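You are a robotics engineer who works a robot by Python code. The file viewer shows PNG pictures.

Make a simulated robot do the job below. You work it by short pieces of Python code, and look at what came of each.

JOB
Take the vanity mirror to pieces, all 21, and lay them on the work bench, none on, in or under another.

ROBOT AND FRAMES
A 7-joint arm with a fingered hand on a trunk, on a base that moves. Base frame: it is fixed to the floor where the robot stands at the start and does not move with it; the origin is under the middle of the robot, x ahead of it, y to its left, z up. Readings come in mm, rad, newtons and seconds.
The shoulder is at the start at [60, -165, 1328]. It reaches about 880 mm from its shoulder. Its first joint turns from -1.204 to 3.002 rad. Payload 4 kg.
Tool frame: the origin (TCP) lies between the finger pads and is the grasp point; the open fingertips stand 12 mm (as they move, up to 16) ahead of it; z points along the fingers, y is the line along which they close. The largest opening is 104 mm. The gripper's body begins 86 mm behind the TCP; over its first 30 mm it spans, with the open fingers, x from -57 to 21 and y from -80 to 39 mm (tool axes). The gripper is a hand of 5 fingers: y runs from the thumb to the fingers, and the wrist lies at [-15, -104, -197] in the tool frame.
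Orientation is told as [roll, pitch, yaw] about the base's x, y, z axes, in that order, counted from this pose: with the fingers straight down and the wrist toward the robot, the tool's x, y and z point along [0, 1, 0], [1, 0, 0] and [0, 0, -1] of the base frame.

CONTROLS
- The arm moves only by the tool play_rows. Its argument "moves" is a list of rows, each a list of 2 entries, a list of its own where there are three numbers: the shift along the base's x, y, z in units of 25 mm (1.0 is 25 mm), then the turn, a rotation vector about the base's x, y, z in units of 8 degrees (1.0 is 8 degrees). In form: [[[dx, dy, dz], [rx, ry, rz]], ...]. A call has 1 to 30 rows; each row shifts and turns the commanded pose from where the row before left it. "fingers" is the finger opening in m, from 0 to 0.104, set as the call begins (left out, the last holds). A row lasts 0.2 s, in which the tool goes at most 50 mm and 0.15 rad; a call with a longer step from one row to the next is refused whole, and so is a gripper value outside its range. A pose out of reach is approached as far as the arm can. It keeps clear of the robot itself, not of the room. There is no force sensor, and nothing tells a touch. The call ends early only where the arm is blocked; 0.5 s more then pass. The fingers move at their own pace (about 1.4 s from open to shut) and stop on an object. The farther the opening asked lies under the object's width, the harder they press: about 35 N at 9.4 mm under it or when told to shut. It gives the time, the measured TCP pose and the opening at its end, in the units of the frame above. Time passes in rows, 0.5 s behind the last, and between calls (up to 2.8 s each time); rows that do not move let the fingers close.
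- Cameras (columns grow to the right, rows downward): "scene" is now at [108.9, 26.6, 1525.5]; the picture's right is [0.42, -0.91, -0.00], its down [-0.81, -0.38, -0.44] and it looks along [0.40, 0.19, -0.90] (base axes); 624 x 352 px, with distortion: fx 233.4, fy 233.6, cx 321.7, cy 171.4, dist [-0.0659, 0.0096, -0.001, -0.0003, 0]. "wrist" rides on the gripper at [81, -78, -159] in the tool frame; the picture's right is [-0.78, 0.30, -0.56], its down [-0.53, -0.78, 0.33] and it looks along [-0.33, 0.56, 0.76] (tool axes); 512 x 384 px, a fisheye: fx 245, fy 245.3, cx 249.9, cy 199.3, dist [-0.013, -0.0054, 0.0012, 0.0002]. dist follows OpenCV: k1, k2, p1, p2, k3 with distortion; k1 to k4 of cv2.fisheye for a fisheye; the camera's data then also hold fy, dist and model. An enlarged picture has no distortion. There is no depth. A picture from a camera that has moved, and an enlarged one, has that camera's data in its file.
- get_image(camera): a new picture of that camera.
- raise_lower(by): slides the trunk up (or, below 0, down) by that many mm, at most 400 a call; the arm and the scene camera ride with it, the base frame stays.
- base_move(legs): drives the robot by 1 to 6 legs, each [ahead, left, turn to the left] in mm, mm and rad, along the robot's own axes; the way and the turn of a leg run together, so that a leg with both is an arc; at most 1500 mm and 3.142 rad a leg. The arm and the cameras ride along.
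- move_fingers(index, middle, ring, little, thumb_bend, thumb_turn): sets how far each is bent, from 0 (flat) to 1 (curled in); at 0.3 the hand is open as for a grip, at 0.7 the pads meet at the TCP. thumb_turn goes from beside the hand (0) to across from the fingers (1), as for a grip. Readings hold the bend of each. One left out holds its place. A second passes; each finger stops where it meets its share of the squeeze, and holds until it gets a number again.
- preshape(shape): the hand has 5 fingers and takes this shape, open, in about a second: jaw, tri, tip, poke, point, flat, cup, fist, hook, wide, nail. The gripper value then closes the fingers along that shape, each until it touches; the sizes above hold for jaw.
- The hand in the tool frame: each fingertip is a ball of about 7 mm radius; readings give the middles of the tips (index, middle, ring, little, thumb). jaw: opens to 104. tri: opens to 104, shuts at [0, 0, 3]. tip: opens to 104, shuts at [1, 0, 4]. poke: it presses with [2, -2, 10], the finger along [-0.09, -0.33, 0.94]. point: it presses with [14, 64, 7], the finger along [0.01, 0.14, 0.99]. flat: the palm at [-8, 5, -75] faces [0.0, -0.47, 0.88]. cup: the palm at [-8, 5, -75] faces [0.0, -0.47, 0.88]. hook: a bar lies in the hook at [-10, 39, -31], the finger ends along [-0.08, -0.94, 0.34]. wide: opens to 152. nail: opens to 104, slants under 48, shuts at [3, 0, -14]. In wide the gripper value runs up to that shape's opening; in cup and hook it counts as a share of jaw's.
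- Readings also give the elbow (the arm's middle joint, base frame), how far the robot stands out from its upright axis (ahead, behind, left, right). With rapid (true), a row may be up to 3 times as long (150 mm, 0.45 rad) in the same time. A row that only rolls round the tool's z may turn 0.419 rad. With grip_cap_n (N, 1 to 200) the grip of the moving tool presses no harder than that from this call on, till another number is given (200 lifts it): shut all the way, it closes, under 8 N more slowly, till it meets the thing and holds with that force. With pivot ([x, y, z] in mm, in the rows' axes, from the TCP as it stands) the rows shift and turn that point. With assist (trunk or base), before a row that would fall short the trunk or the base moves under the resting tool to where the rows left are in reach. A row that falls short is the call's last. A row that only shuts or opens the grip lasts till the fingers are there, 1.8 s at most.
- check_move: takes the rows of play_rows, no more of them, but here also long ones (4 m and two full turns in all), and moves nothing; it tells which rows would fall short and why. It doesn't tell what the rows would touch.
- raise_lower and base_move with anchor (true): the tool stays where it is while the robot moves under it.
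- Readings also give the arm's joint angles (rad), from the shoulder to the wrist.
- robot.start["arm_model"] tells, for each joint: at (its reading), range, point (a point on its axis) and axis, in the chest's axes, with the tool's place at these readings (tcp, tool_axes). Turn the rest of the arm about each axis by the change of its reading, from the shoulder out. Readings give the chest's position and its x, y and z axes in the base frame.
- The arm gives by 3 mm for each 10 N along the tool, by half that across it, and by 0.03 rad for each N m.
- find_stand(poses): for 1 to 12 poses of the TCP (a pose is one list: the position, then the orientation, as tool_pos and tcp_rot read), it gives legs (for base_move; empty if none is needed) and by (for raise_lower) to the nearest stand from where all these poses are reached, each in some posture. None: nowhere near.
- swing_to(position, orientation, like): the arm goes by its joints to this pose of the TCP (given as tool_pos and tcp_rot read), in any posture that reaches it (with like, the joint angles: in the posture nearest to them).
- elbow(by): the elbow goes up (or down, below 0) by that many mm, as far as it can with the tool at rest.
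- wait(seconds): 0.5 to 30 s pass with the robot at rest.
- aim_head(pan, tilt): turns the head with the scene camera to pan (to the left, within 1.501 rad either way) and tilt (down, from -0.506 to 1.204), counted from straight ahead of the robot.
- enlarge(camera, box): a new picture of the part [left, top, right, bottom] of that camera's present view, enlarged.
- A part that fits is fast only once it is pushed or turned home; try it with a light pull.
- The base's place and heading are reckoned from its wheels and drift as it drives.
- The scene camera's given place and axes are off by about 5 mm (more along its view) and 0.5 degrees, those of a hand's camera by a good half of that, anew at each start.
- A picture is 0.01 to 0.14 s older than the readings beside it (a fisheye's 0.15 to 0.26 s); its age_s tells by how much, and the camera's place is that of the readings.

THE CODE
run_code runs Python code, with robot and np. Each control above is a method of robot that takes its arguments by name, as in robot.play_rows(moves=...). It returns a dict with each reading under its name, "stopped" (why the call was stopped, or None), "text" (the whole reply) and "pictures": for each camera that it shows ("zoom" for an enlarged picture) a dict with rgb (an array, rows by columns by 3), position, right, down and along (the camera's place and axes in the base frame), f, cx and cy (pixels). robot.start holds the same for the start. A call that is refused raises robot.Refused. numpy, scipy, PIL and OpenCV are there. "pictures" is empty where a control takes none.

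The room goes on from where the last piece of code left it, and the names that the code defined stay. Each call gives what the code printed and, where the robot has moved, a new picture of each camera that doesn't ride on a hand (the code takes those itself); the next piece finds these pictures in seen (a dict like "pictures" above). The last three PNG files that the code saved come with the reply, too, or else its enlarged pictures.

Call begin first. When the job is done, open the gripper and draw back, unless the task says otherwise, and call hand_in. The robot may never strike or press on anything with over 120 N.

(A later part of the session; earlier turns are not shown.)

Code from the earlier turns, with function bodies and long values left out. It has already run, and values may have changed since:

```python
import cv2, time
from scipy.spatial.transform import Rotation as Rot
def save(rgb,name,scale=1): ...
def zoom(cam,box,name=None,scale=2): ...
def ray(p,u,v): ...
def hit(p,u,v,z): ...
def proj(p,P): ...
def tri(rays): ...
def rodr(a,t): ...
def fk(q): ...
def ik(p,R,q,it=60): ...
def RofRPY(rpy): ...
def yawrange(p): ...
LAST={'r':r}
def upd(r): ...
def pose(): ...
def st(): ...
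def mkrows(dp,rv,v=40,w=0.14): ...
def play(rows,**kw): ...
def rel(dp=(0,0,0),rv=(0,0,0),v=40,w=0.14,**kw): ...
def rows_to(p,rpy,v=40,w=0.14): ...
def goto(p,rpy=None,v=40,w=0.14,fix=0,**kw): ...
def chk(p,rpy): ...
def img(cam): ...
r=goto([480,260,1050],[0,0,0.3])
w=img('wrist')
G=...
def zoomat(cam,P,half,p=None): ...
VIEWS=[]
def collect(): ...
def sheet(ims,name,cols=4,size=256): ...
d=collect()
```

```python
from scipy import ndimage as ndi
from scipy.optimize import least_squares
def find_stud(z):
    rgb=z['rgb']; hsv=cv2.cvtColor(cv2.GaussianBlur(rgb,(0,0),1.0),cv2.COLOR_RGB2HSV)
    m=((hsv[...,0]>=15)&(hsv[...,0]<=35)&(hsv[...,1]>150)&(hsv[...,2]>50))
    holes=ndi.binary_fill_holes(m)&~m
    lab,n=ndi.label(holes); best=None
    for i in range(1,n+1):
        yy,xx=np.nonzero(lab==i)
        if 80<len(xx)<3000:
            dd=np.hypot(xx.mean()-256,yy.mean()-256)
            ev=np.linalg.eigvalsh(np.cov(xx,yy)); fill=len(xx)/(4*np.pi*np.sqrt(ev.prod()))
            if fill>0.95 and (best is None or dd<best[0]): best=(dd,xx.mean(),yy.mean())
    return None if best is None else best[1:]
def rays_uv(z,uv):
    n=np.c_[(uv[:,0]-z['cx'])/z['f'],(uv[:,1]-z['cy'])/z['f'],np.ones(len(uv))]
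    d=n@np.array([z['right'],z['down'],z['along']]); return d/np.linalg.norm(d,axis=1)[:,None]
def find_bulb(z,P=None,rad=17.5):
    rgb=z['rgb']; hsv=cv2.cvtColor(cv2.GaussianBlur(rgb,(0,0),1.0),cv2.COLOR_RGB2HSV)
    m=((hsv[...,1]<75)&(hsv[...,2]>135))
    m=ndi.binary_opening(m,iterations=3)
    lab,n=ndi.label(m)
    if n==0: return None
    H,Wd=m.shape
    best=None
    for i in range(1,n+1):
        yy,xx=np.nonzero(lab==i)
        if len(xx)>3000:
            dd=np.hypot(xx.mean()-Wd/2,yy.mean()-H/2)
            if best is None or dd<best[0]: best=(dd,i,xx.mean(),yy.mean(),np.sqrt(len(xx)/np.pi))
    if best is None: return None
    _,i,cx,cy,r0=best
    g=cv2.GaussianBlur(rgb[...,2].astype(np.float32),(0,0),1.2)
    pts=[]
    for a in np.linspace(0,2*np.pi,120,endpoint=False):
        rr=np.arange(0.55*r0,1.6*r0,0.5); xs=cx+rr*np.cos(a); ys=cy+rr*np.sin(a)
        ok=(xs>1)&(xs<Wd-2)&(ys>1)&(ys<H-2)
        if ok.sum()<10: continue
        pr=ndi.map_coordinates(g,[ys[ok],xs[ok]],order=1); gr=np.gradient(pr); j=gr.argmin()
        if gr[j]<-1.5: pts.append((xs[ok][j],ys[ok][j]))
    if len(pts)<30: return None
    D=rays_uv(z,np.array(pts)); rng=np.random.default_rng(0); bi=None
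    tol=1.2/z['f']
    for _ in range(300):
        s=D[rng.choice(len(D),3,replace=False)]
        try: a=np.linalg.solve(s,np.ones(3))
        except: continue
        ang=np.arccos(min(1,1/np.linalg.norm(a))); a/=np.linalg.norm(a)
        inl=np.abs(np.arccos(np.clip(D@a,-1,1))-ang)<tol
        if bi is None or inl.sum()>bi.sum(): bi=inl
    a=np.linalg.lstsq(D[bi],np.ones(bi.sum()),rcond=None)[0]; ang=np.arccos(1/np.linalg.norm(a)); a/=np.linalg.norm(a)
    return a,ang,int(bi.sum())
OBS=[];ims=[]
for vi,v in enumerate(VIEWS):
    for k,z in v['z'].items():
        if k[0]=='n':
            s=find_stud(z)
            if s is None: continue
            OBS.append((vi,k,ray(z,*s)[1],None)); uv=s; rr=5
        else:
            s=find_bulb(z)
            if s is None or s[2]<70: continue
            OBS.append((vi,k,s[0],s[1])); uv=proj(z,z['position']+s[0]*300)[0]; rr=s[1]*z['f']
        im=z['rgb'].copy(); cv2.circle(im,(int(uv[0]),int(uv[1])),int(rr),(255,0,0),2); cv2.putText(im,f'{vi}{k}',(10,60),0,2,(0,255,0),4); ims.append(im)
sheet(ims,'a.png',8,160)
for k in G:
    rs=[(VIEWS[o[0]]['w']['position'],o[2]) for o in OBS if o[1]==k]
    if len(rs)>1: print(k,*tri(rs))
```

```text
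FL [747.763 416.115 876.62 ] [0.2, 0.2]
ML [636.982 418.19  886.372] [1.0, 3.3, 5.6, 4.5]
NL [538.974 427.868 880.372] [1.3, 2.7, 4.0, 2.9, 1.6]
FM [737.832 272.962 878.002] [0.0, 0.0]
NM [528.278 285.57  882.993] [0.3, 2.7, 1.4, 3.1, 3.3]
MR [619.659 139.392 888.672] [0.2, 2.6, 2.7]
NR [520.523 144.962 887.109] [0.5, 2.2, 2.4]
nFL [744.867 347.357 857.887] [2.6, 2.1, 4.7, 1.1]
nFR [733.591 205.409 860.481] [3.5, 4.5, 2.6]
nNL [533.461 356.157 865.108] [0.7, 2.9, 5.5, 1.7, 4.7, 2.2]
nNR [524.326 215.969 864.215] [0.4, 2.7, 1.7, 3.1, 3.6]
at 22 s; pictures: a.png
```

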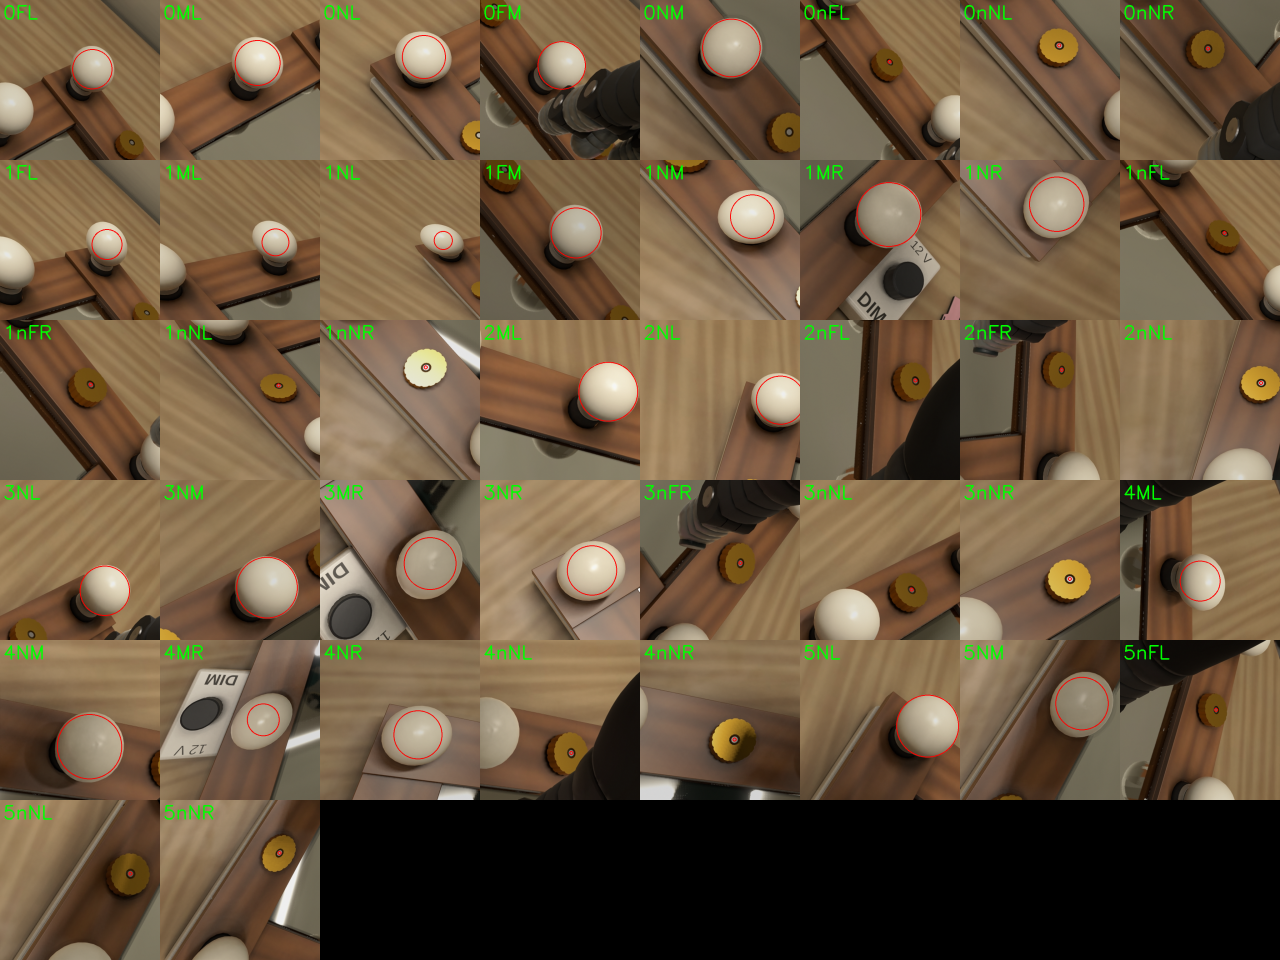

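```python
keys=list(G)
def camR(w): return np.array([w['right'],w['down'],w['along']]).T
def model(x):
    cx,cy,th,a,b,bn,zb,zn=x
    R=np.array([[np.cos(th),-np.sin(th)],[np.sin(th),np.cos(th)]])
    L={'FL':(a,b),'ML':(0,b),'NL':(-a,b),'FM':(a,0),'NM':(-a,0),'FR':(a,-b),'MR':(0,-b),'NR':(-a,-b),'nFL':(a,bn),'nFR':(a,-bn),'nNL':(-a,bn),'nNR':(-a,-bn)}
    return {k:np.r_[np.array([cx,cy])+R@np.array(v),zn if k[0]=='n' else zb] for k,v in L.items()}
def resid(x,free=False):
    dt,dr,rad=x[:3],x[3:6],x[6]; M=model(x[7:15]); pv=x[15:15+6*len(VIEWS)].reshape(-1,6); out=[]
    if free:
        dd=x[15+6*len(VIEWS):].reshape(-1,3); M={k:M[k]+dd[i] for i,k in enumerate(keys)}; out+=list(dd.ravel()/3)
    for vi,k,d,ang in OBS:
        w=VIEWS[vi]['w'];Rc=camR(w)
        o=w['position']+Rc@dt+pv[vi,:3]; dd=Rot.from_rotvec(Rc@dr+pv[vi,3:]).apply(d)
        v=M[k]-o; out+=list(np.cross(v,dd)/0.25)
        if ang is not None: out.append((np.linalg.norm(v)*np.sin(ang)-rad)/0.15)
    out+=list(dt/3)+list(dr/0.005)+list(pv[:,:3].ravel()/1.0)+list(pv[:,3:].ravel()/0.003)
    return np.array(out)
x0=np.r_[np.zeros(6),18,[630,280,-0.04,105,140,70,885,863],np.zeros(6*len(VIEWS))]
sol=least_squares(resid,x0,loss='soft_l1',x_scale='jac'); x=sol.x
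print(sol.cost,len(sol.fun)); print('dt',x[:3],'dr',x[3:6]*1000,'rad',x[6],'model',x[7:15]); print(x[15:].reshape(-1,6)*[1,1,1,1e3,1e3,1e3])
cov=np.linalg.inv(sol.jac.T@sol.jac); print(np.sqrt(np.diag(cov))[:15])
sol2=least_squares(resid,np.r_[x,np.zeros(36)],loss='soft_l1',x_scale='jac',args=(True,)); print(sol2.cost,sol2.x[:15]); print(sol2.x[-36:].reshape(-1,3))
M=model(x[7:15]); 
for k in M: print(k,M[k])
```

```text
17.475628506328718 192
dt [-2.048  1.226 -2.081] dr [-3.069 -5.329 -0.063] rad 19.836261529746892 model [632.319 280.859  -0.057 104.603 144.327  72.19  872.132 853.739]
[[ 0.15   0.61  -0.285 -1.325  0.057  1.984]
 [ 0.284 -0.758 -0.127 -1.038  0.011  2.777]
 [-0.937 -0.361 -0.169 -1.823  7.4   -4.141]
 [-0.316  0.315 -1.003  4.112  1.296 -4.503]
 [ 0.656  0.122  0.827  1.288 -1.614 -2.114]
 [ 0.015  0.001  0.828 -0.111  3.564 10.904]]
[2.375 1.506 3.085 0.003 0.003 0.004 0.156 1.142 0.933 0.005 0.811 1.1   0.553 4.634 4.708]
14.130788397401385 [ -2.379   1.416  -2.464  -0.003  -0.003   0.     19.872 633.138 280.869  -0.058 104.92  144.602  72.329 872.069 853.511]
[[ 0.071  0.094  0.153]
 [-0.146 -0.098  0.268]
 [ 0.067 -0.152 -0.013]
 [-0.172 -0.07   0.26 ]
 [-0.025  0.05  -0.032]
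 [ 0.     0.    -0.   ]
 [-0.045 -0.077 -0.079]
 [-0.115 -0.07  -0.565]
 [ 0.153  0.244  0.148]
 [ 0.054 -0.004  0.074]
 [ 0.133 -0.088  0.199]
 [ 0.026  0.171 -0.424]]
FL [745.005 418.967 872.132]
ML [640.574 424.95  872.132]
NL [536.142 430.933 872.132]
FM [736.75  274.876 872.132]
NM [527.887 286.842 872.132]
FR [728.495 130.785 872.132]
MR [624.064 136.768 872.132]
NR [519.632 142.751 872.132]
nFL [740.879 346.947 853.739]
nFR [732.621 202.804 853.739]
nNL [532.016 358.913 853.739]
nNR [523.758 214.77  853.739]
at 22 s; pictures: none, as the robot has not moved
```

```python
G={k:M[k] for k in M}
for p,rpy in [([560,260,1020],[0,-0.6,0.7]),([560,200,990],[0,-0.7,0.3]),([580,220,1010],[0.45,0,0.9]),([620,300,1010],[-0.45,0,0.6]),([600,260,1020],[0,0.25,1.0])]:
    t=chk(p,rpy); print(t.split('\n')[0])
    if 'every row' in t: goto(p,rpy); st(); collect()
sheet([v['w']['rgb'] for v in VIEWS[6:]],'b.png',3,512)
```

```text
every row is in reach
t 24.4 pos [558.2, 259.1, 1021.3] rot [0.001, -0.602, 0.701] open 103.6 q [-0.143, 0.998, -0.257, 2.143, 0.471, -0.353, 0.426] elb [189.1, -104.1, 1139.8] chest [36.9, 314.8, 1329.0]
every row is in reach
t 26.2 pos [560.0, 202.6, 991.5] rot [-0.001, -0.701, 0.304] open 103.6 q [-0.391, 0.49, 0.045, 2.159, 0.052, -0.414, 0.422] elb [76.6, -8.4, 1044.2] chest [35.9, 314.1, 1328.5]
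every row is in reach
t 28.4 pos [580.7, 217.6, 1009.6] rot [0.456, -0.002, 0.897] open 103.6 q [0.572, 1.026, -0.621, 1.59, 1.744, -1.126, -0.321] elb [311.8, -76.9, 1183.3] chest [37.6, 314.8, 1328.9]
every row is in reach
t 30.4 pos [619.2, 300.5, 1009.0] rot [-0.457, 0.01, 0.596] open 103.6 q [0.789, 0.724, -1.007, 1.944, 0.339, -1.44, 0.473] elb [375.3, 10.5, 1150.2] chest [39.2, 315.2, 1328.1]
every row is in reach
t 32.0 pos [602.1, 260.2, 1021.1] rot [0.003, 0.242, 1.004] open 103.6 q [0.862, 0.862, -0.855, 1.728, 1.192, -1.361, -0.103] elb [371.6, -28.1, 1186.1] chest [39.4, 315.0, 1328.1]
at 32 s; pictures: scene, b.png
```

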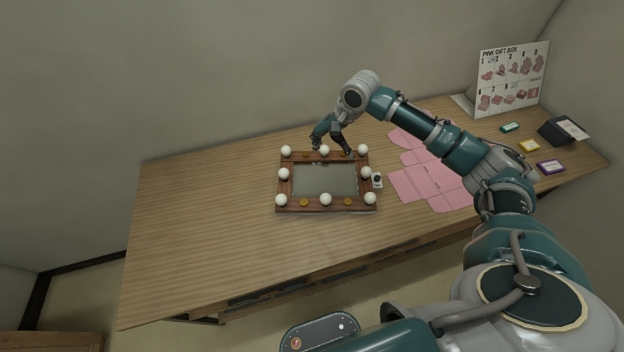

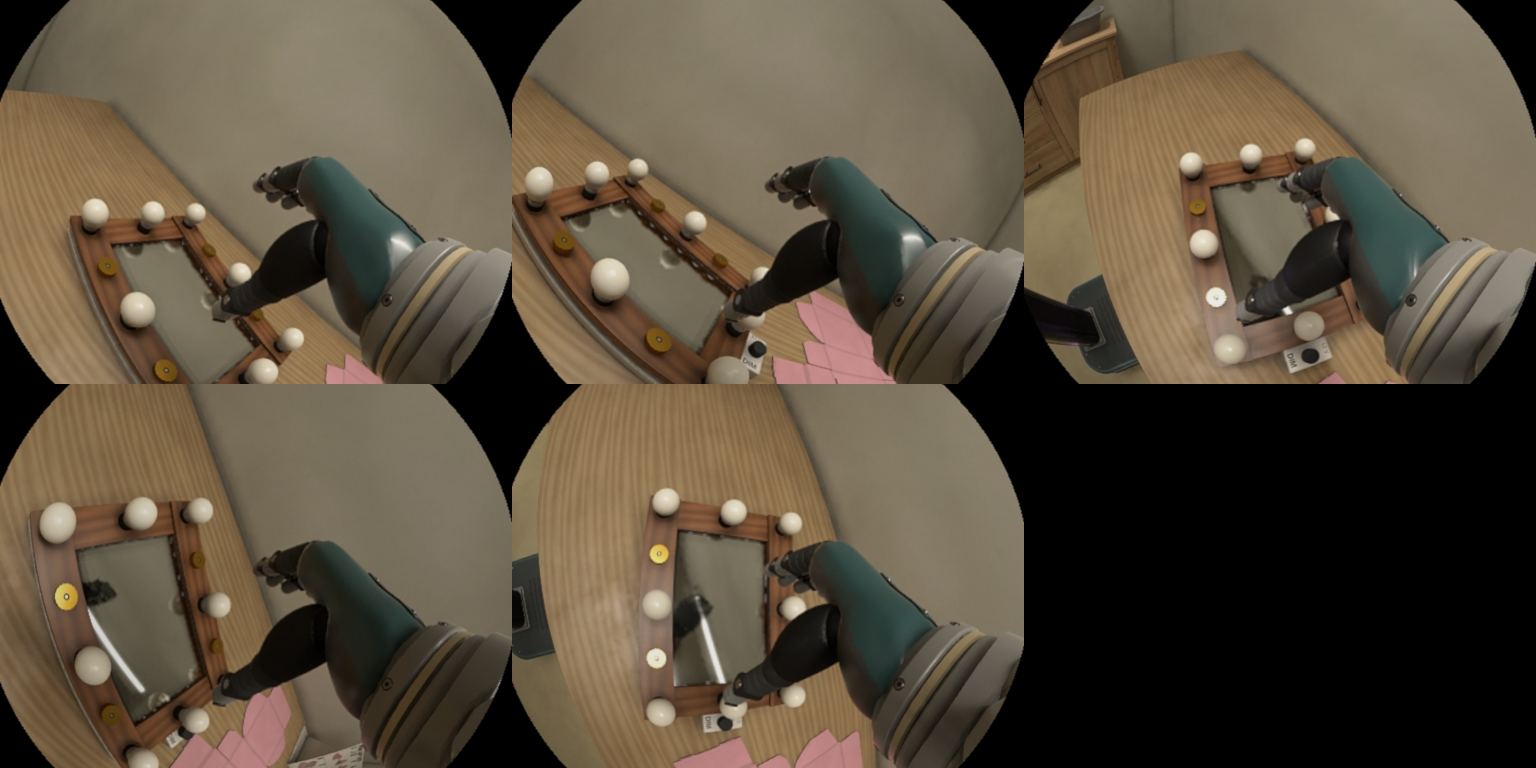

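```python
def addobs(vi):
    v=VIEWS[vi]
    for k,z in v['z'].items():
        if k[0]=='n':
            s=find_stud(z)
            if s is None: continue
            o=(vi,k,ray(z,*s)[1],None)
        else:
            s=find_bulb(z)
            if s is None or s[2]<70: continue
            o=(vi,k,s[0],s[1])
        if np.linalg.norm(np.cross(G[k]-z['position'],o[2]))<15: OBS.append(o)
for vi in range(6,len(VIEWS)): addobs(vi)
x0=np.r_[x[:15],np.zeros(6*len(VIEWS))]
sol=least_squares(resid,x0,loss='soft_l1',x_scale='jac'); x=sol.x
print(sol.cost,len(sol.fun)); print('dt',x[:3],'dr',x[3:6]*1000,'rad',x[6],'model',x[7:15]); print(x[15:].reshape(-1,6)*[1,1,1,1e3,1e3,1e3])
cov=np.linalg.inv(sol.jac.T@sol.jac); print(np.sqrt(np.diag(cov))[:15])
M=model(x[7:15])
sheet([VIEWS[7]['z'][k]['rgb'] for k in VIEWS[7]['z']][:12],'a.png',3,450)
print(list(VIEWS[7]['z']))
```

```text
29.396313175705522 365
dt [ 0.293 -0.476 -4.675] dr [-2.941 -6.111 -1.455] rad 19.719254218098648 model [631.601 280.022  -0.059 103.987 143.529  71.807 877.583 859.22 ]
[[ 0.453  0.075 -0.435 -1.62  -0.25  -0.827]
 [ 0.11  -1.146 -0.145 -0.514 -0.074  0.177]
 [-1.007 -0.861 -0.231 -2.269  7.725 -7.335]
 [-0.478  0.151 -1.128  4.65   2.265 -7.254]
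 [ 0.48  -0.027  0.761  1.144 -1.276 -4.79 ]
 [ 0.282 -0.418  0.81  -0.814  3.629  7.903]
 [-0.09   0.035 -0.205 -1.299  3.56  12.398]
 [-0.55  -0.218 -0.092 -1.816 -0.489 -0.249]
 [-0.208  2.501 -0.225  1.917 -0.168  1.773]
 [ 0.434  0.396  0.352 -0.964 -2.274  0.298]
 [ 0.305  0.542  0.519  0.361 -0.76   1.992]]
[0.823 0.796 1.663 0.002 0.002 0.002 0.131 0.783 0.703 0.003 0.685 0.939 0.472 1.374 1.447]
['FL', 'ML', 'FM', 'NM', 'FR', 'MR', 'nFL', 'nFR', 'nNL', 'nNR']
at 32 s; pictures: a.png
```

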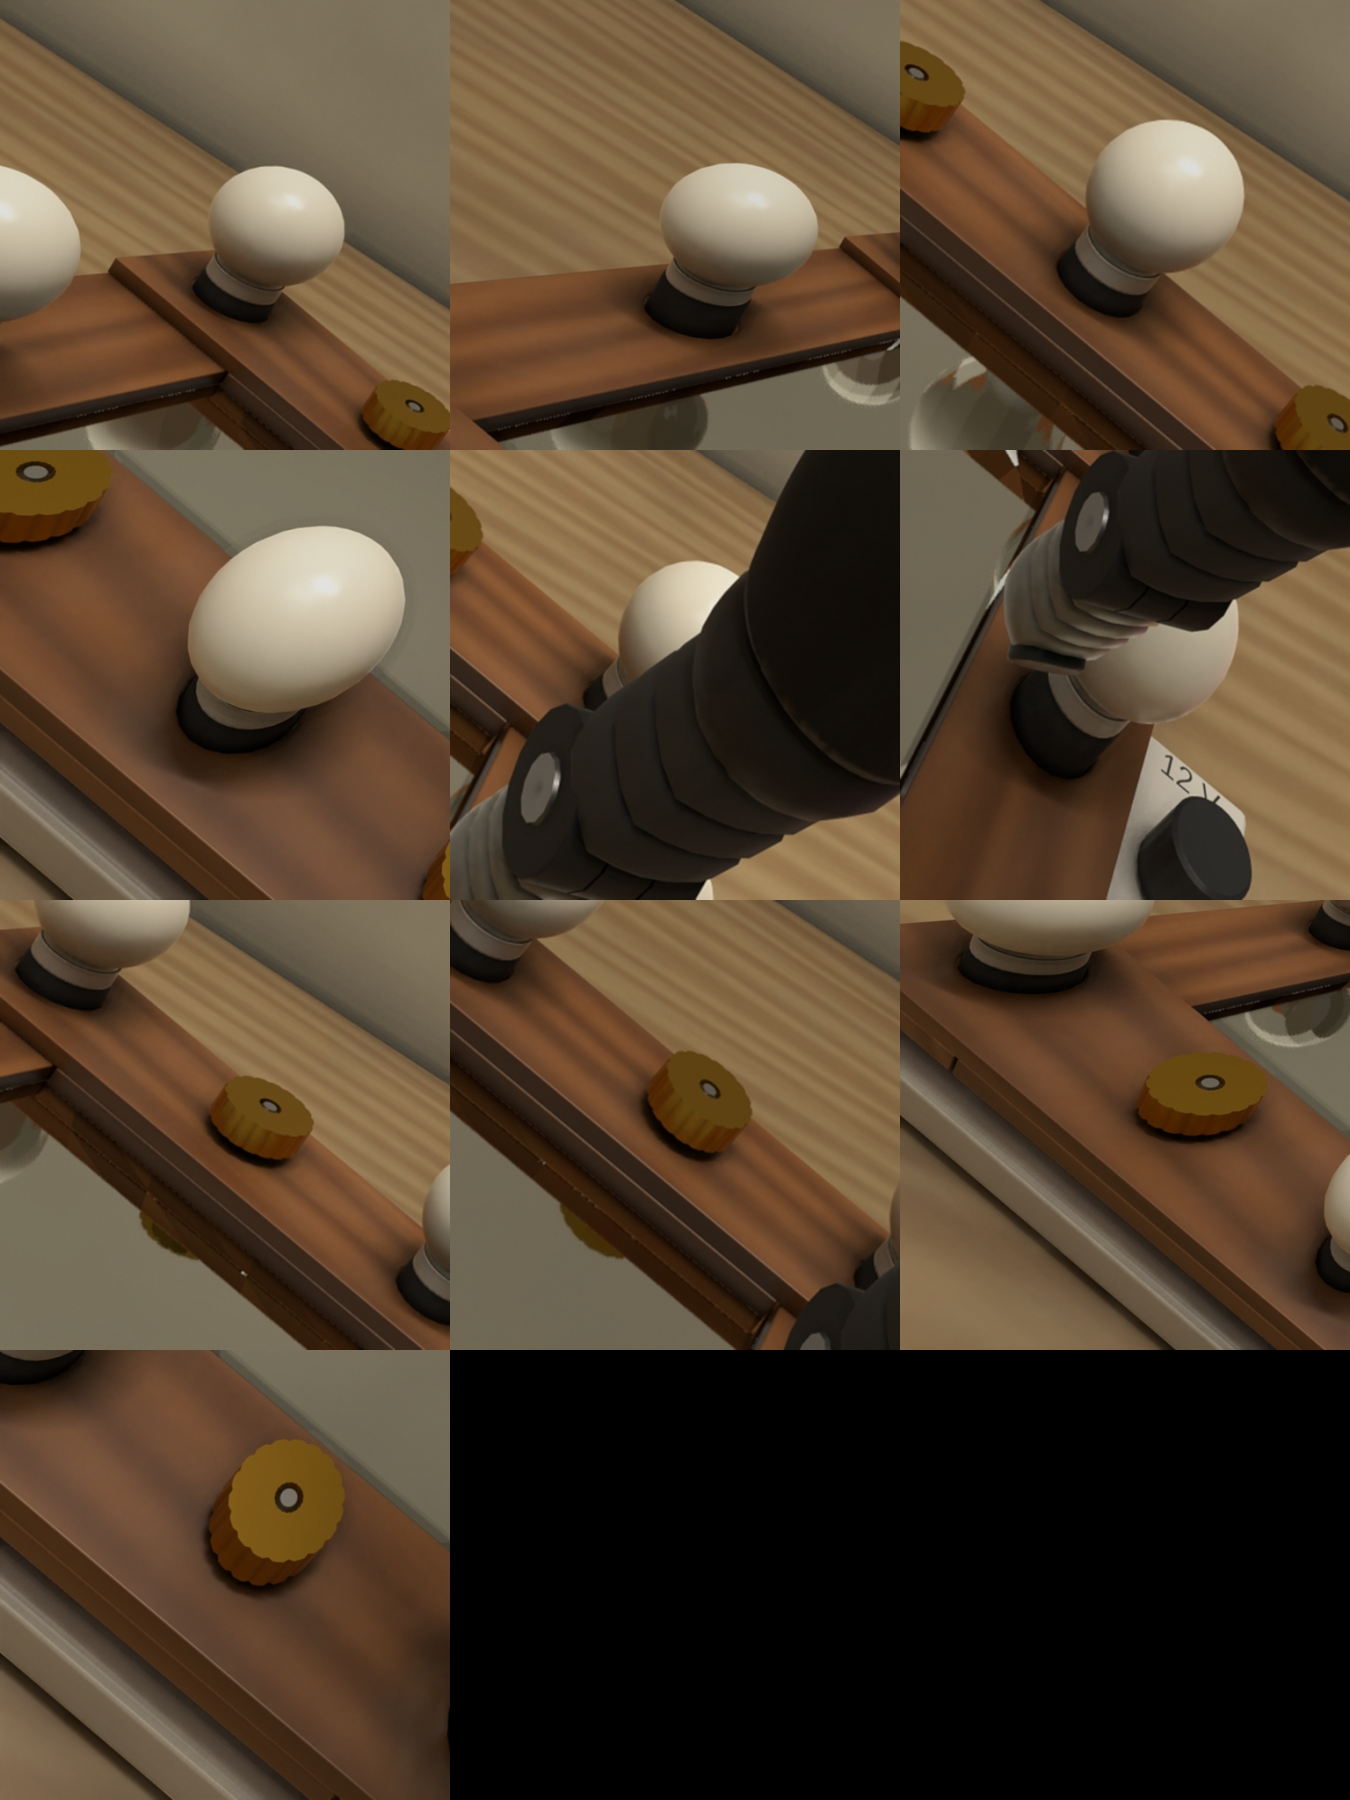

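```python
CAL=x[:6].copy(); MOD=x[7:15].copy()
def corr(w):
    w=dict(w); Rc=camR(w); w['position']=np.array(w['position'])+Rc@CAL[:3]; Rr=Rot.from_rotvec(Rc@CAL[3:6]).as_matrix()
    for k in('right','down','along'): w[k]=Rr@np.array(w[k])
    return w
goto([480,480,1000],[0,0,0.9]); st()
Z=[[0,0,0],[0,0,0]]
ims=[]
for sh in ('jaw','tri','tip','nail'):
    r=upd(robot.preshape(shape=sh)); print(sh,r['opening'],r['bend'],r['fingertips'])
    for f in (0.06,0.04,0.026,0.0):
        r=play([Z],fingers=f); print('  ',f,r['time_s'],r['opening'],r['bend'],r['fingertips'])
        if f==0.04:
            ims.append(zoom('wrist',[150,130,400,380])['rgb'])
            ims.append(cv2.resize(zoomat('scene',pose()[0]+[0,0,40],50)['rgb'],(512,288)))
            ims[-1]=np.vstack([ims[-1],np.zeros((224,512,3),np.uint8)])
sheet(ims,'a.png',4,400)
r=upd(robot.preshape(shape='jaw'))
```

```text
t 33.9 pos [480.9, 478.4, 1000.3] rot [0.0, 0.001, 0.893] open 103.6 q [0.735, 0.475, -1.042, 2.014, 0.576, -1.351, 0.548] elb [373.9, 87.3, 1103.9] chest [39.1, 315.9, 1328.1]
jaw 103.6 [0.3, 0.3, 0.3, 0.3, 0.3, 0.97] [[5.6, 57.8, 3.2], [-11.1, 59.0, 3.5], [-27.2, 58.6, 0.6], [-43.0, 56.7, -19.2], [-0.7, -59.1, 1.8]]
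   0.06 37.2 58.3 [0.47, 0.47, 0.47, 0.47, 0.49, 1.0] [[6.2, 37.0, 4.1], [-10.9, 36.9, 4.0], [-26.9, 38.6, -0.1], [-42.7, 40.4, -11.9], [0.5, -37.0, 3.2]]
   0.04 38.5 37.1 [0.55, 0.55, 0.55, 0.54, 0.56, 1.0] [[5.7, 27.6, 4.6], [-10.9, 27.2, 4.6], [-27.1, 28.2, 0.1], [-43.7, 30.6, -12.0], [0.1, -26.6, 2.6]]
   0.026 39.6 26.4 [0.61, 0.6, 0.6, 0.6, 0.6, 1.0] [[6.2, 18.4, 4.2], [-10.9, 19.8, 3.6], [-27.2, 21.2, 0.3], [-42.4, 22.4, -11.5], [0.0, -19.9, 2.8]]
   0.0 41.3 0.1 [0.69, 0.71, 0.71, 0.71, 0.7, 1.0] [[6.2, 3.8, 5.2], [-11.0, 3.6, 3.7], [-26.8, 4.2, 1.3], [-42.5, 4.6, -12.1], [-0.6, -6.2, 3.5]]
tri 97.6 [0.33, 0.34, 0.93, 0.94, 0.33, 0.98] [[9.3, 54.7, 3.2], [-9.1, 54.2, 6.2], [-24.2, -6.7, -51.8], [-36.1, -9.8, -57.9], [-0.5, -54.9, 2.5]]
   0.06 44.0 60.3 [0.47, 0.47, 0.95, 0.96, 0.47, 1.0] [[8.9, 37.3, 3.6], [-9.5, 37.8, 3.8], [-24.2, -6.9, -55.9], [-35.5, -7.6, -61.8], [0.4, -38.4, 3.5]]
   0.04 45.5 40.5 [0.55, 0.55, 0.95, 0.96, 0.54, 1.0] [[8.9, 27.2, 3.6], [-8.7, 26.8, 4.0], [-24.2, -6.9, -55.9], [-36.8, -8.1, -62.5], [0.2, -27.1, 1.5]]
   0.026 46.8 22.3 [0.62, 0.62, 0.96, 0.97, 0.63, 1.0] [[8.7, 17.9, 3.6], [-9.0, 18.3, 3.3], [-24.2, -6.9, -55.9], [-35.2, -8.1, -63.5], [0.6, -14.9, 1.0]]
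   0.0 48.3 0.0 [0.7, 0.72, 0.97, 0.98, 0.7, 1.0] [[8.6, 1.7, 3.8], [-8.7, 2.4, 1.6], [-24.9, -7.0, -58.0], [-36.3, -8.7, -64.2], [0.5, 0.1, 1.5]]
tip 97.1 [0.32, 0.92, 0.96, 0.97, 0.32, 1.0] [[1.8, 55.5, 2.9], [-8.8, -4.9, -44.7], [-23.8, -6.9, -56.5], [-35.9, -7.5, -63.3], [0.4, -56.6, 1.9]]
   0.06 51.0 59.7 [0.47, 0.93, 0.95, 0.96, 0.47, 1.0] [[0.2, 37.0, 4.0], [-8.3, -4.6, -47.9], [-25.3, -6.8, -54.5], [-36.3, -8.0, -62.5], [-0.5, -37.1, 3.0]]
   0.04 52.3 37.9 [0.54, 0.93, 0.95, 0.96, 0.56, 1.0] [[-0.4, 26.1, 3.5], [-8.3, -4.6, -47.9], [-25.3, -6.8, -54.5], [-35.8, -8.4, -61.7], [-0.5, -27.5, 2.8]]
   0.026 53.4 26.5 [0.6, 0.93, 0.95, 0.96, 0.6, 1.0] [[0.3, 20.1, 4.3], [-8.3, -3.9, -47.4], [-25.3, -6.8, -54.5], [-36.8, -8.1, -61.8], [0.7, -21.1, 2.8]]
   0.0 55.1 0.1 [0.7, 0.94, 0.96, 0.97, 0.7, 1.0] [[1.2, 3.3, 4.2], [-7.8, -4.3, -49.5], [-25.1, -7.2, -56.9], [-35.8, -8.0, -63.7], [-0.9, -5.1, 2.9]]
nail 94.7 [0.33, 0.93, 0.96, 0.97, 0.34, 1.0] [[0.4, 53.8, 4.5], [-9.3, -3.7, -47.1], [-24.4, -7.6, -57.0], [-36.0, -7.5, -63.3], [-2.1, -50.1, 3.6]]
   0.06 57.3 60.4 [0.5, 0.93, 0.95, 0.96, 0.38, 1.0] [[-0.2, 37.1, -3.8], [-9.3, -3.7, -47.1], [-24.4, -7.6, -57.0], [-36.3, -8.3, -62.0], [-1.6, -36.7, -6.2]]
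   0.04 58.6 39.8 [0.67, 0.93, 0.95, 0.96, 0.44, 1.0] [[0.9, 25.7, -14.3], [-8.6, -4.4, -48.5], [-24.4, -7.6, -57.0], [-35.8, -8.1, -61.7], [0.9, -25.9, -14.6]]
   0.026 59.9 26.5 [0.71, 0.93, 0.95, 0.96, 0.5, 1.0] [[1.7, 19.1, -13.3], [-8.7, -4.1, -47.2], [-24.5, -7.2, -55.1], [-36.9, -7.6, -62.0], [1.9, -20.8, -15.3]]
   0.0 61.6 0.2 [0.76, 0.93, 0.95, 0.96, 0.51, 1.0] [[3.9, 5.4, -12.6], [-8.7, -4.1, -47.2], [-23.6, -6.5, -54.8], [-36.9, -7.6, -62.0], [2.2, -6.8, -13.8]]
at 63 s; pictures: scene, a.png
```

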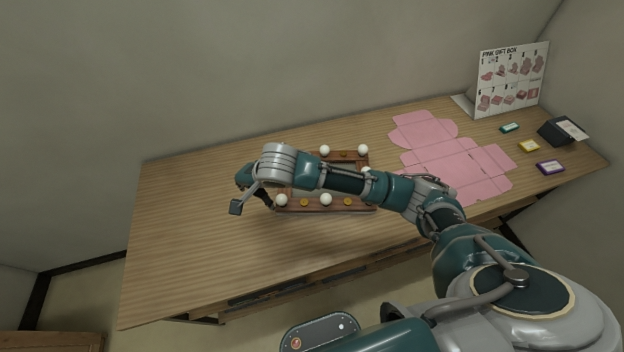

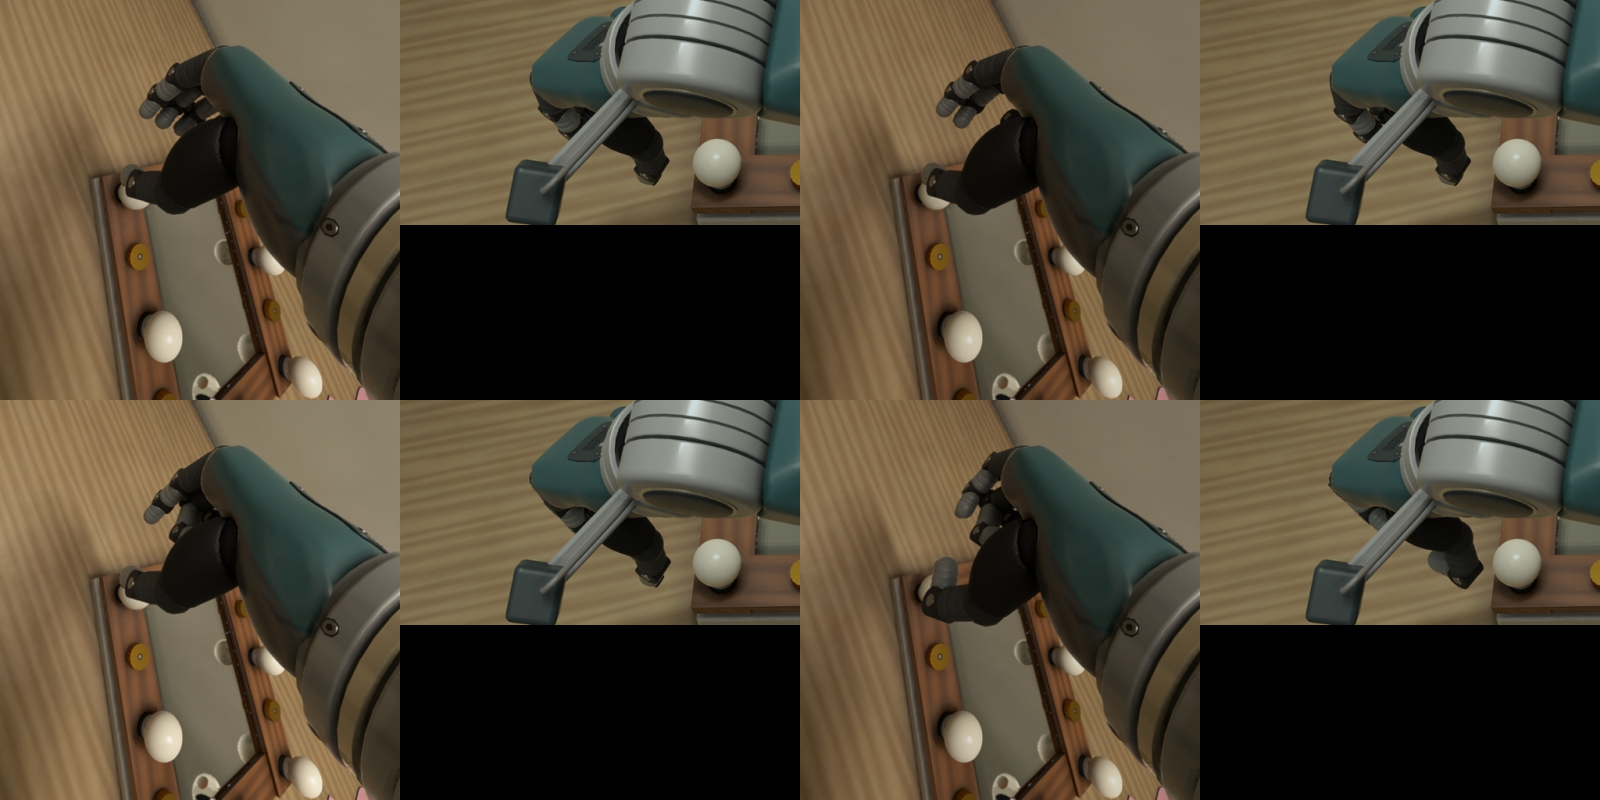

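```python
CMD={'p':pose()[0],'R':pose()[1]}
def play(rows,**kw):
    for i in range(0,len(rows),30):
        ch=[[[float(x) for x in a],[float(x) for x in b]] for a,b in rows[i:i+30]]
        r=upd(robot.play_rows(moves=ch,**kw))
        for a,b in ch:
            CMD['p']=CMD['p']+np.array(a)*25; CMD['R']=Rot.from_rotvec(np.radians(np.array(b)*8)).as_matrix()@CMD['R']
        if r.get('stopped'):
            print(r['text'][:300]); CMD['p'],CMD['R']=pose(); raise RuntimeError('stopped')
    return r
def rows_to(p,rpy,v=40,w=0.14):
    p0,R0=CMD['p'],CMD['R']
    if rpy is None: rv=np.zeros(3)
    else: rv=Rot.from_matrix((RofRPY(rpy) if np.ndim(rpy)==1 else rpy)@R0.T).as_rotvec()
    return mkrows(np.array(p,float)-p0,rv,v,w)
def goto(p,rpy=None,v=40,w=0.14,**kw): return play(rows_to(p,rpy,v,w),**kw)
def err():
    p,R=pose(); return np.r_[p-CMD['p'],Rot.from_matrix(R@CMD['R'].T).as_rotvec()*1000]
def see_bulb(P,name=None,half=36):
    w=img('wrist'); z=zoomat('wrist',P,half,w)
    if z is None: return None
    z=corr(z); s=find_bulb(z)
    if name: 
        im=z['rgb'].copy()
        if s is not None:
            uv=proj(z,z['position']+s[0]*200)[0]; cv2.circle(im,(int(uv[0]),int(uv[1])),4,(255,0,0),1)
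        save(im,name,1.5)
    if s is None: return None
    a,ang,n=s; o=z['position']
    return o+a*(P[2]-o[2])/a[2], o+a*19.72/np.sin(ang), n
upd(robot.preshape(shape='tri'))
P=M['NL']; print(P)
for yaw in (0.3,1.0,1.7,2.4,1.7,1.0,0.3):
    goto(P+[0,0,45],[0,0,yaw],fingers=0.062); print(yaw,err(),see_bulb(P), LAST['r']['joint angles'], LAST['r']['elbow'])
see_bulb(P,'a.png'); print(LAST['r']['text'])
```

```text
[536.202 429.397 877.583]
0.3 [-0.802  0.203 -2.183  2.274  2.798  0.997] (array([535.511, 432.868, 877.583]), array([534.7  , 433.285, 879.249]), 60) [0.571, 0.447, -0.998, 1.855, 0.197, -1.405, 0.974] [336.5, 87.4, 1070.2]
1.0 [-1.702  1.103  0.117 -3.909  1.31   5.002] (array([535.648, 431.044, 877.583]), array([535.416, 430.995, 878.006]), 83) [0.721, 0.614, -1.098, 1.785, 0.745, -0.995, 0.262] [366.7, 40.5, 1116.5]
1.7 [-2.002  1.203  0.017  2.455  4.356  2.006] (array([537.063, 430.095, 877.583]), array([537.108, 430.151, 877.455]), 101) [0.869, 0.588, -1.166, 1.539, 1.429, -1.016, -0.752] [395.0, 55.3, 1148.4]
2.4 [-1.502  2.303 -0.183  6.872  4.559  2.992] (array([536.338, 429.438, 877.583]), array([536.339, 429.382, 877.684]), 59) [0.991, 0.412, -1.211, 1.211, 1.696, -1.414, -1.524] [423.8, 119.5, 1160.9]
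1.7 [-1.502  1.803 -0.683  0.732  2.113  2.001] (array([535.354, 430.739, 877.583]), array([535.84 , 431.344, 876.199]), 76) [0.89, 0.593, -1.196, 1.539, 1.44, -1.002, -0.744] [397.1, 58.8, 1150.4]
1.0 [-1.502  1.703 -2.083 -0.541 -0.841 -2.   ] (array([536.46 , 432.103, 877.583]), array([535.91 , 431.986, 878.581]), 60) [0.742, 0.628, -1.134, 1.792, 0.74, -0.974, 0.297] [366.5, 39.4, 1125.4]
0.3 [-2.202  2.103 -0.283  0.36   2.207  3.999] (array([533.837, 429.798, 877.583]), array([534.194, 429.608, 876.854]), 55) [0.606, 0.463, -1.044, 1.859, 0.211, -1.403, 1.012] [348.4, 82.6, 1077.3]
time_s: 73.8
tool_pos: [534.0, 431.5, 922.3]
tcp_rot: [0.001, 0.002, 0.304]
opening: 61.9
shape: tri
bend: [0.46, 0.46, 0.95, 0.96, 0.47, 0.99]
fingertips: [[8.3, 38.6, 4.4], [-8.7, 38.0, 3.6], [-24.2, -7.9, -55.1], [-37.1, -7.3, -61.7], [-0.7, -38.5, 2.6]]
joint angles: [0.606, 0.463, -1.044, 1.859, 0.211, -1.403, 1.012]
elbow: [348.4, 82.6, 1077.3]
joints allow a turn about the tool's z of: [1.047, -3.84]
trunk travel left (down, up): [-823.0, 87.0]
robot x, y, heading: [32.2, 316.6, 0.236]
stands out: [583.0, 240.0, 240.0, 377.0]
chest position: [37.9, 317.1, 1328.2]
chest axes: [[0.9719, 0.2353, -0.0023], [-0.2353, 0.9719, 0.0018], [0.0026, -0.0012, 1.0]]
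head pan, tilt: [-0.3, 0.948]
at 74 s; pictures: scene, a.png
```

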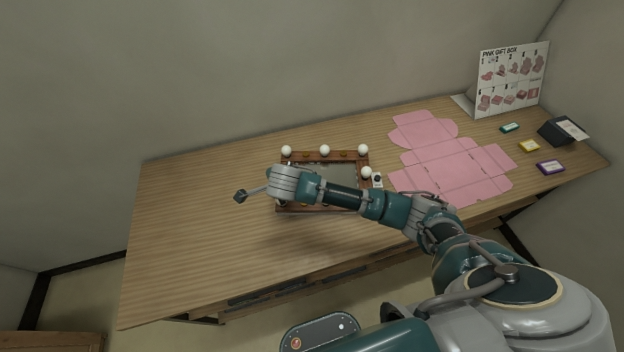

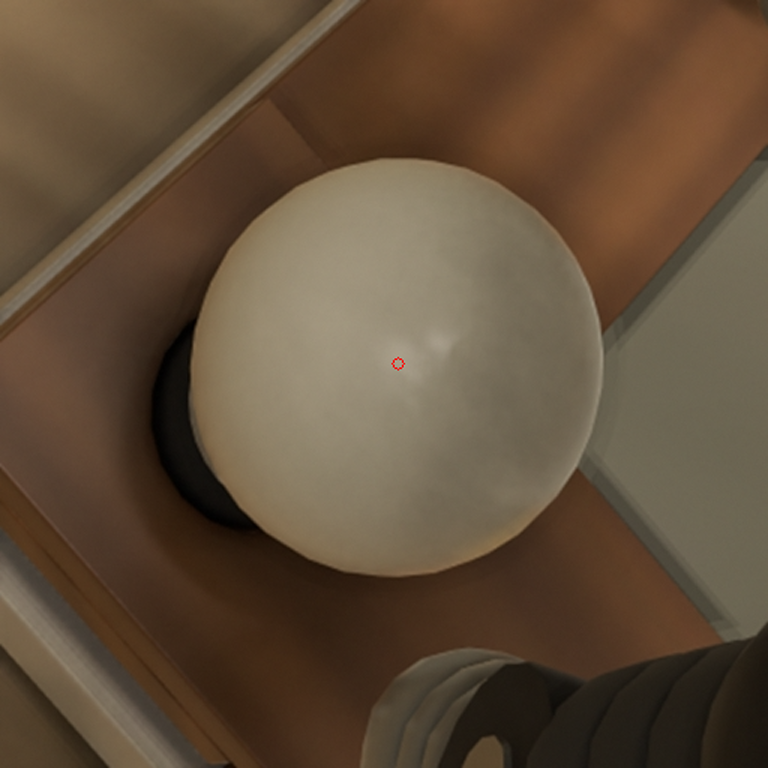

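```python
CMD['p']=CMD['p']+[-1.6,1.5,-0.75]; CMD['R']=Rot.from_rotvec([0.001,0.0024,0.002]).as_matrix()@CMD['R']
def tocmd(w):
    # camera of a wrist picture re-expressed as if the tool stood at the commanded pose
    p,R=pose(); Rr=CMD['R']@R.T; w=dict(w); w['position']=CMD['p']+Rr@(np.array(w['position'])-p)
    for k in('right','down','along'): w[k]=Rr@np.array(w[k])
    return w
def find_bulb(z,rad_px=None,c=None):
    rgb=z['rgb']; H,Wd=rgb.shape[:2]
    f=cv2.GaussianBlur(rgb.astype(np.float32),(0,0),1.3)
    cx,cy=c; r0=rad_px
    pts=[]
    for a in np.linspace(0,2*np.pi,180,endpoint=False):
        rr=np.arange(0.6*r0,1.45*r0,0.5); xs=cx+rr*np.cos(a); ys=cy+rr*np.sin(a)
        ok=(xs>1)&(xs<Wd-2)&(ys>1)&(ys<H-2)
        if ok.sum()<10: continue
        pr=ndi.map_coordinates(f[...,2],[ys[ok],xs[ok]],order=1); gr=np.gradient(pr); j=gr.argmin()
        if gr[j]<-0.8: pts.append((xs[ok][j],ys[ok][j]))
    if len(pts)<30: return None
    D=rays_uv(z,np.array(pts)); rng=np.random.default_rng(0); bi=None; tol=1.2/z['f']
    for _ in range(500):
        s=D[rng.choice(len(D),3,replace=False)]
        try: a=np.linalg.solve(s,np.ones(3))
        except: continue
        ang=np.arccos(min(1,1/np.linalg.norm(a))); a/=np.linalg.norm(a)
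        if abs(ang*z['f']/r0-1)>0.25: continue
        inl=np.abs(np.arccos(np.clip(D@a,-1,1))-ang)<tol
        if bi is None or inl.sum()>bi.sum(): bi=inl
    if bi is None: return None
    a=np.linalg.lstsq(D[bi],np.ones(bi.sum()),rcond=None)[0]; ang=np.arccos(1/np.linalg.norm(a)); a/=np.linalg.norm(a)
    return a,ang,int(bi.sum())
SHOT=[]
def see_bulb(P,name=None,half=44):
    P=np.array(P,float); w=img('wrist'); z=zoomat('wrist',P,half,w)
    if z is None: return None
    z=tocmd(corr(z)); v=P-z['position']; dist=np.linalg.norm(v)
    s=find_bulb(z,19.72/dist*z['f']/((v/dist)@z['along'])**1.5,proj(z,P)[0])
    im=z['rgb'].copy()
    if s is not None:
        uv=proj(z,z['position']+s[0]*200)[0]; cv2.circle(im,(int(uv[0]),int(uv[1])),4,(255,0,0),1)
    SHOT.append(im); del SHOT[:-40]
    if name: save(im,name,1.5)
    if s is None: return None
    a,ang,n=s; o=z['position']
    return o+a*(P[2]-o[2])/a[2], o+a*19.72/np.sin(ang), n
E=[]
for yaw in (0.3,1.3,2.3,0.3):
    goto(P+[0,0,40],[0,0,yaw]); s=see_bulb(P); print(yaw,err(),s); E.append(s[0])
P=np.mean(E,0); print(P)
goto(P+[0,0,1],[0,0,0.3],v=12); print(err(),see_bulb(P))
play([Z],fingers=0.0,grip_cap_n=12); print(LAST['r']['opening'],LAST['r']['fingertips'],err(),see_bulb(P))
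sheet(SHOT[-2:],'a.png',2,512)
```

```text
0.3 [ 0.198  1.003 -0.683  1.679  4.71   1.994] (array([535.564, 429.529, 877.583]), array([537.351, 428.597, 873.991]), 170)
1.3 [ 0.598  1.203 -0.183  3.22  -7.116  1.985] (array([534.499, 428.941, 877.583]), array([534.529, 428.958, 877.521]), 167)
2.3 [ 0.598  1.603 -0.083  1.642  4.16   4.004] (array([535.759, 430.055, 877.583]), array([535.781, 430.358, 877.053]), 162)
0.3 [-0.202 -0.697 -1.183  0.     0.    -5.   ] (array([535.257, 431.465, 877.583]), array([535.877, 431.15 , 876.334]), 170)
[535.27  429.998 877.583]
[ 0.13  -0.298 -0.583 -1.617 -1.544 -3.001] (array([531.856, 434.257, 877.583]), array([533.658, 433.336, 874.614]), 133)
33.9 [[9.2, 27.0, 4.3], [-9.3, 25.0, 3.6], [-25.1, -7.0, -63.9], [-36.4, -7.2, -69.5], [-0.9, -21.4, 2.9]] [ 0.33  -0.798 -0.983 -2.206  0.368 -2.999] (array([533.711, 433.865, 877.583]), array([534.3  , 433.567, 876.632]), 102)
at 86 s; pictures: scene, a.png
```

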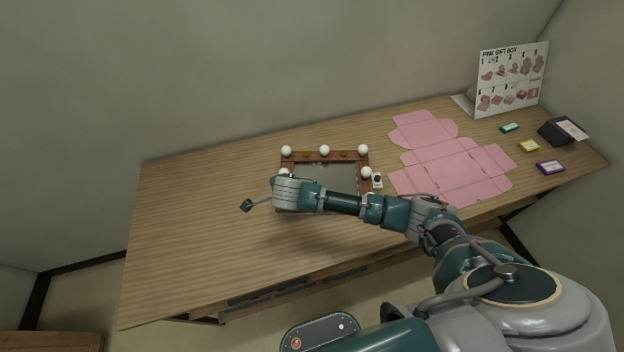

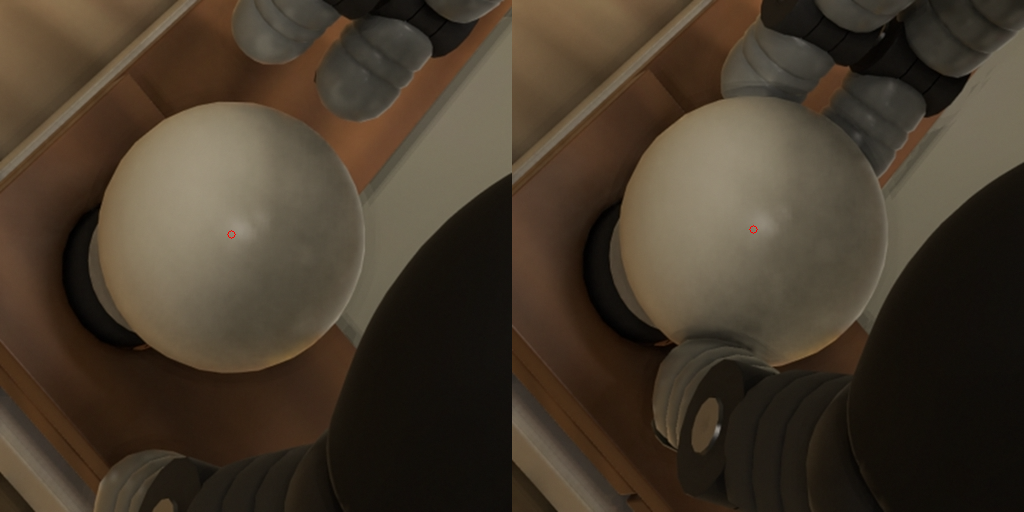

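```python
def intool(Q): return CMD['R'].T@(np.array(Q)-CMD['p'])
play([Z],fingers=0.058); s=see_bulb(P); print(err(),s,intool(s[1]))
play([Z]); s=see_bulb(P); print(err(),s,intool(s[1]))
for i in range(3):
    goto([s[1][0],s[1][1],CMD['p'][2]]); s=see_bulb(P); print(CMD['p'],err(),s,intool(s[1]))
play([Z],fingers=0.0,grip_cap_n=12); s=see_bulb(P); print(LAST['r']['opening'],LAST['r']['fingertips'],err(),s,intool(s[1]))
sheet(SHOT[-2:],'a.png',2,512)
```

```text
[ 0.53   0.502  1.017 -0.662 -1.25  -3.   ] (array([534.255, 431.38 , 877.583]), array([535.755, 430.617, 875.154]), 135) [0.449 0.647 3.429]
[ 0.43   0.402  1.017 -0.662 -1.25  -3.   ] (array([534.378, 431.579, 877.583]), array([535.889, 430.812, 875.138]), 134) [0.595 0.833 3.445]
[535.889 430.812 878.583] [-1.189 -0.112  1.117 -1.617 -1.544 -3.001] (array([534.769, 431.261, 877.583]), array([535.89 , 430.675, 875.758]), 134) [-0.131 -0.04   2.825]
[535.89  430.675 878.583] [-0.89   0.225  0.717 -0.662 -1.25  -3.   ] (array([534.222, 432.044, 877.583]), array([535.606, 431.326, 875.32 ]), 135) [ 0.705 -0.079  3.263]
[535.606 431.326 878.583] [-0.706  0.874 -0.583 -0.662 -1.25  -3.   ] (array([535.983, 431.631, 877.583]), array([536.484, 431.37 , 876.767]), 134) [-0.217  0.852  1.816]
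32.9 [[9.4, 23.4, 3.9], [-9.4, 23.9, 4.2], [-25.2, -6.4, -59.7], [-36.2, -7.8, -66.6], [-0.4, -25.4, 3.1]] [ 0.694  0.374  0.017 -0.368 -2.206 -3.001] (array([533.297, 432.602, 877.583]), array([534.467, 431.977, 875.664]), 89) [ 0.958 -0.896  2.919]
at 92 s; pictures: scene, a.png
```

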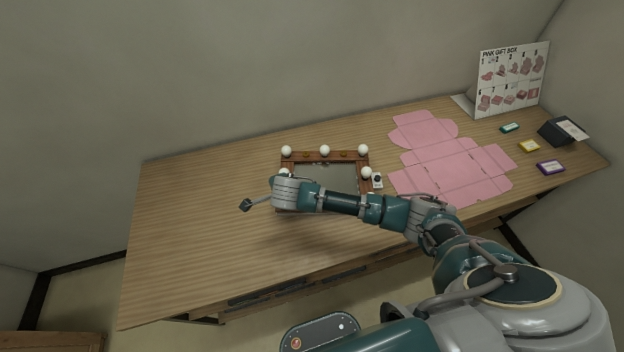

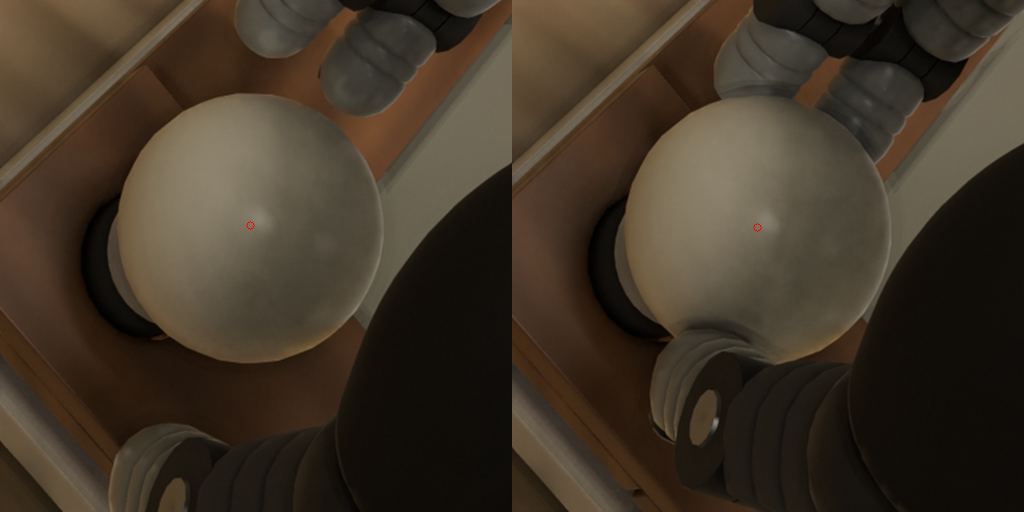

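```python
def scene_bulb(P):
    P=np.array(P,float); z=zoomat('scene',P,52); v=P-z['position']; dist=np.linalg.norm(v)
    m=(cv2.cvtColor(z['rgb'],cv2.COLOR_RGB2HSV)); uv=proj(z,P)[0]
    s=find_bulb(z,19.72/dist*z['f']/((v/dist)@z['along'])**1.5,uv)
    if s is None: return None
    a=s[0]; o=z['position']; return np.r_[(o+a*(P[2]-o[2])/a[2])[:2],s[2]]
def trk(ks=('FL','FM','FR')): return [scene_bulb(M[k]+[-4,0,0]) for k in ks]
print(trk())
for i in range(3):
    rel(rv=[0,0,0.4],w=0.1); s=see_bulb(P); print(LAST['r']['opening'],LAST['r']['fingertips'][:2],LAST['r']['fingertips'][4],err(),s,intool(s[1])); print(trk())
sheet(SHOT[-3:],'a.png',3,450)
```

```text
[array([735.1 , 420.88, 144.  ]), array([729.454, 278.641, 154.   ]), array([723.868, 135.759, 152.   ])]
32.6 [[8.3, 23.5, 3.6], [-9.9, 22.4, 3.8]] [4.8, -24.0, 3.3] [  2.094  -0.126   0.717  -6.03   -3.694 -16.996] (array([532.058, 432.148, 877.583]), array([533.356, 432.037, 875.674]), 88) [ 1.994 -1.262  2.908]
[array([735.194, 421.001, 141.   ]), array([729.361, 278.767, 153.   ]), array([723.693, 135.974, 153.   ])]
31.6 [[9.8, 21.3, 3.9], [-9.0, 24.5, 4.0]] [3.6, -23.8, 3.2] [ -1.906   2.174   1.217   4.042   1.291 -10.995] (array([536.283, 428.789, 877.583]), array([537.845, 429.236, 875.269]), 71) [-2.943 -0.847  3.314]
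[array([735.108, 420.798, 140.   ]), array([729.205, 278.603, 154.   ]), array([723.346, 135.799, 154.   ])]
31.8 [[10.5, 20.3, 3.8], [-9.0, 24.5, 4.0]] [3.4, -23.9, 2.1] [-3.406  1.074  1.017  6.202  2.556 -3.991] (array([538.085, 430.198, 877.583]), array([537.586, 429.804, 878.482]), 58) [-2.082 -1.378  0.101]
[array([735.109, 420.513, 143.   ]), array([726.096, 278.722,  44.   ]), array([724.284, 135.247, 114.   ])]
at 96 s; pictures: scene, a.png
```

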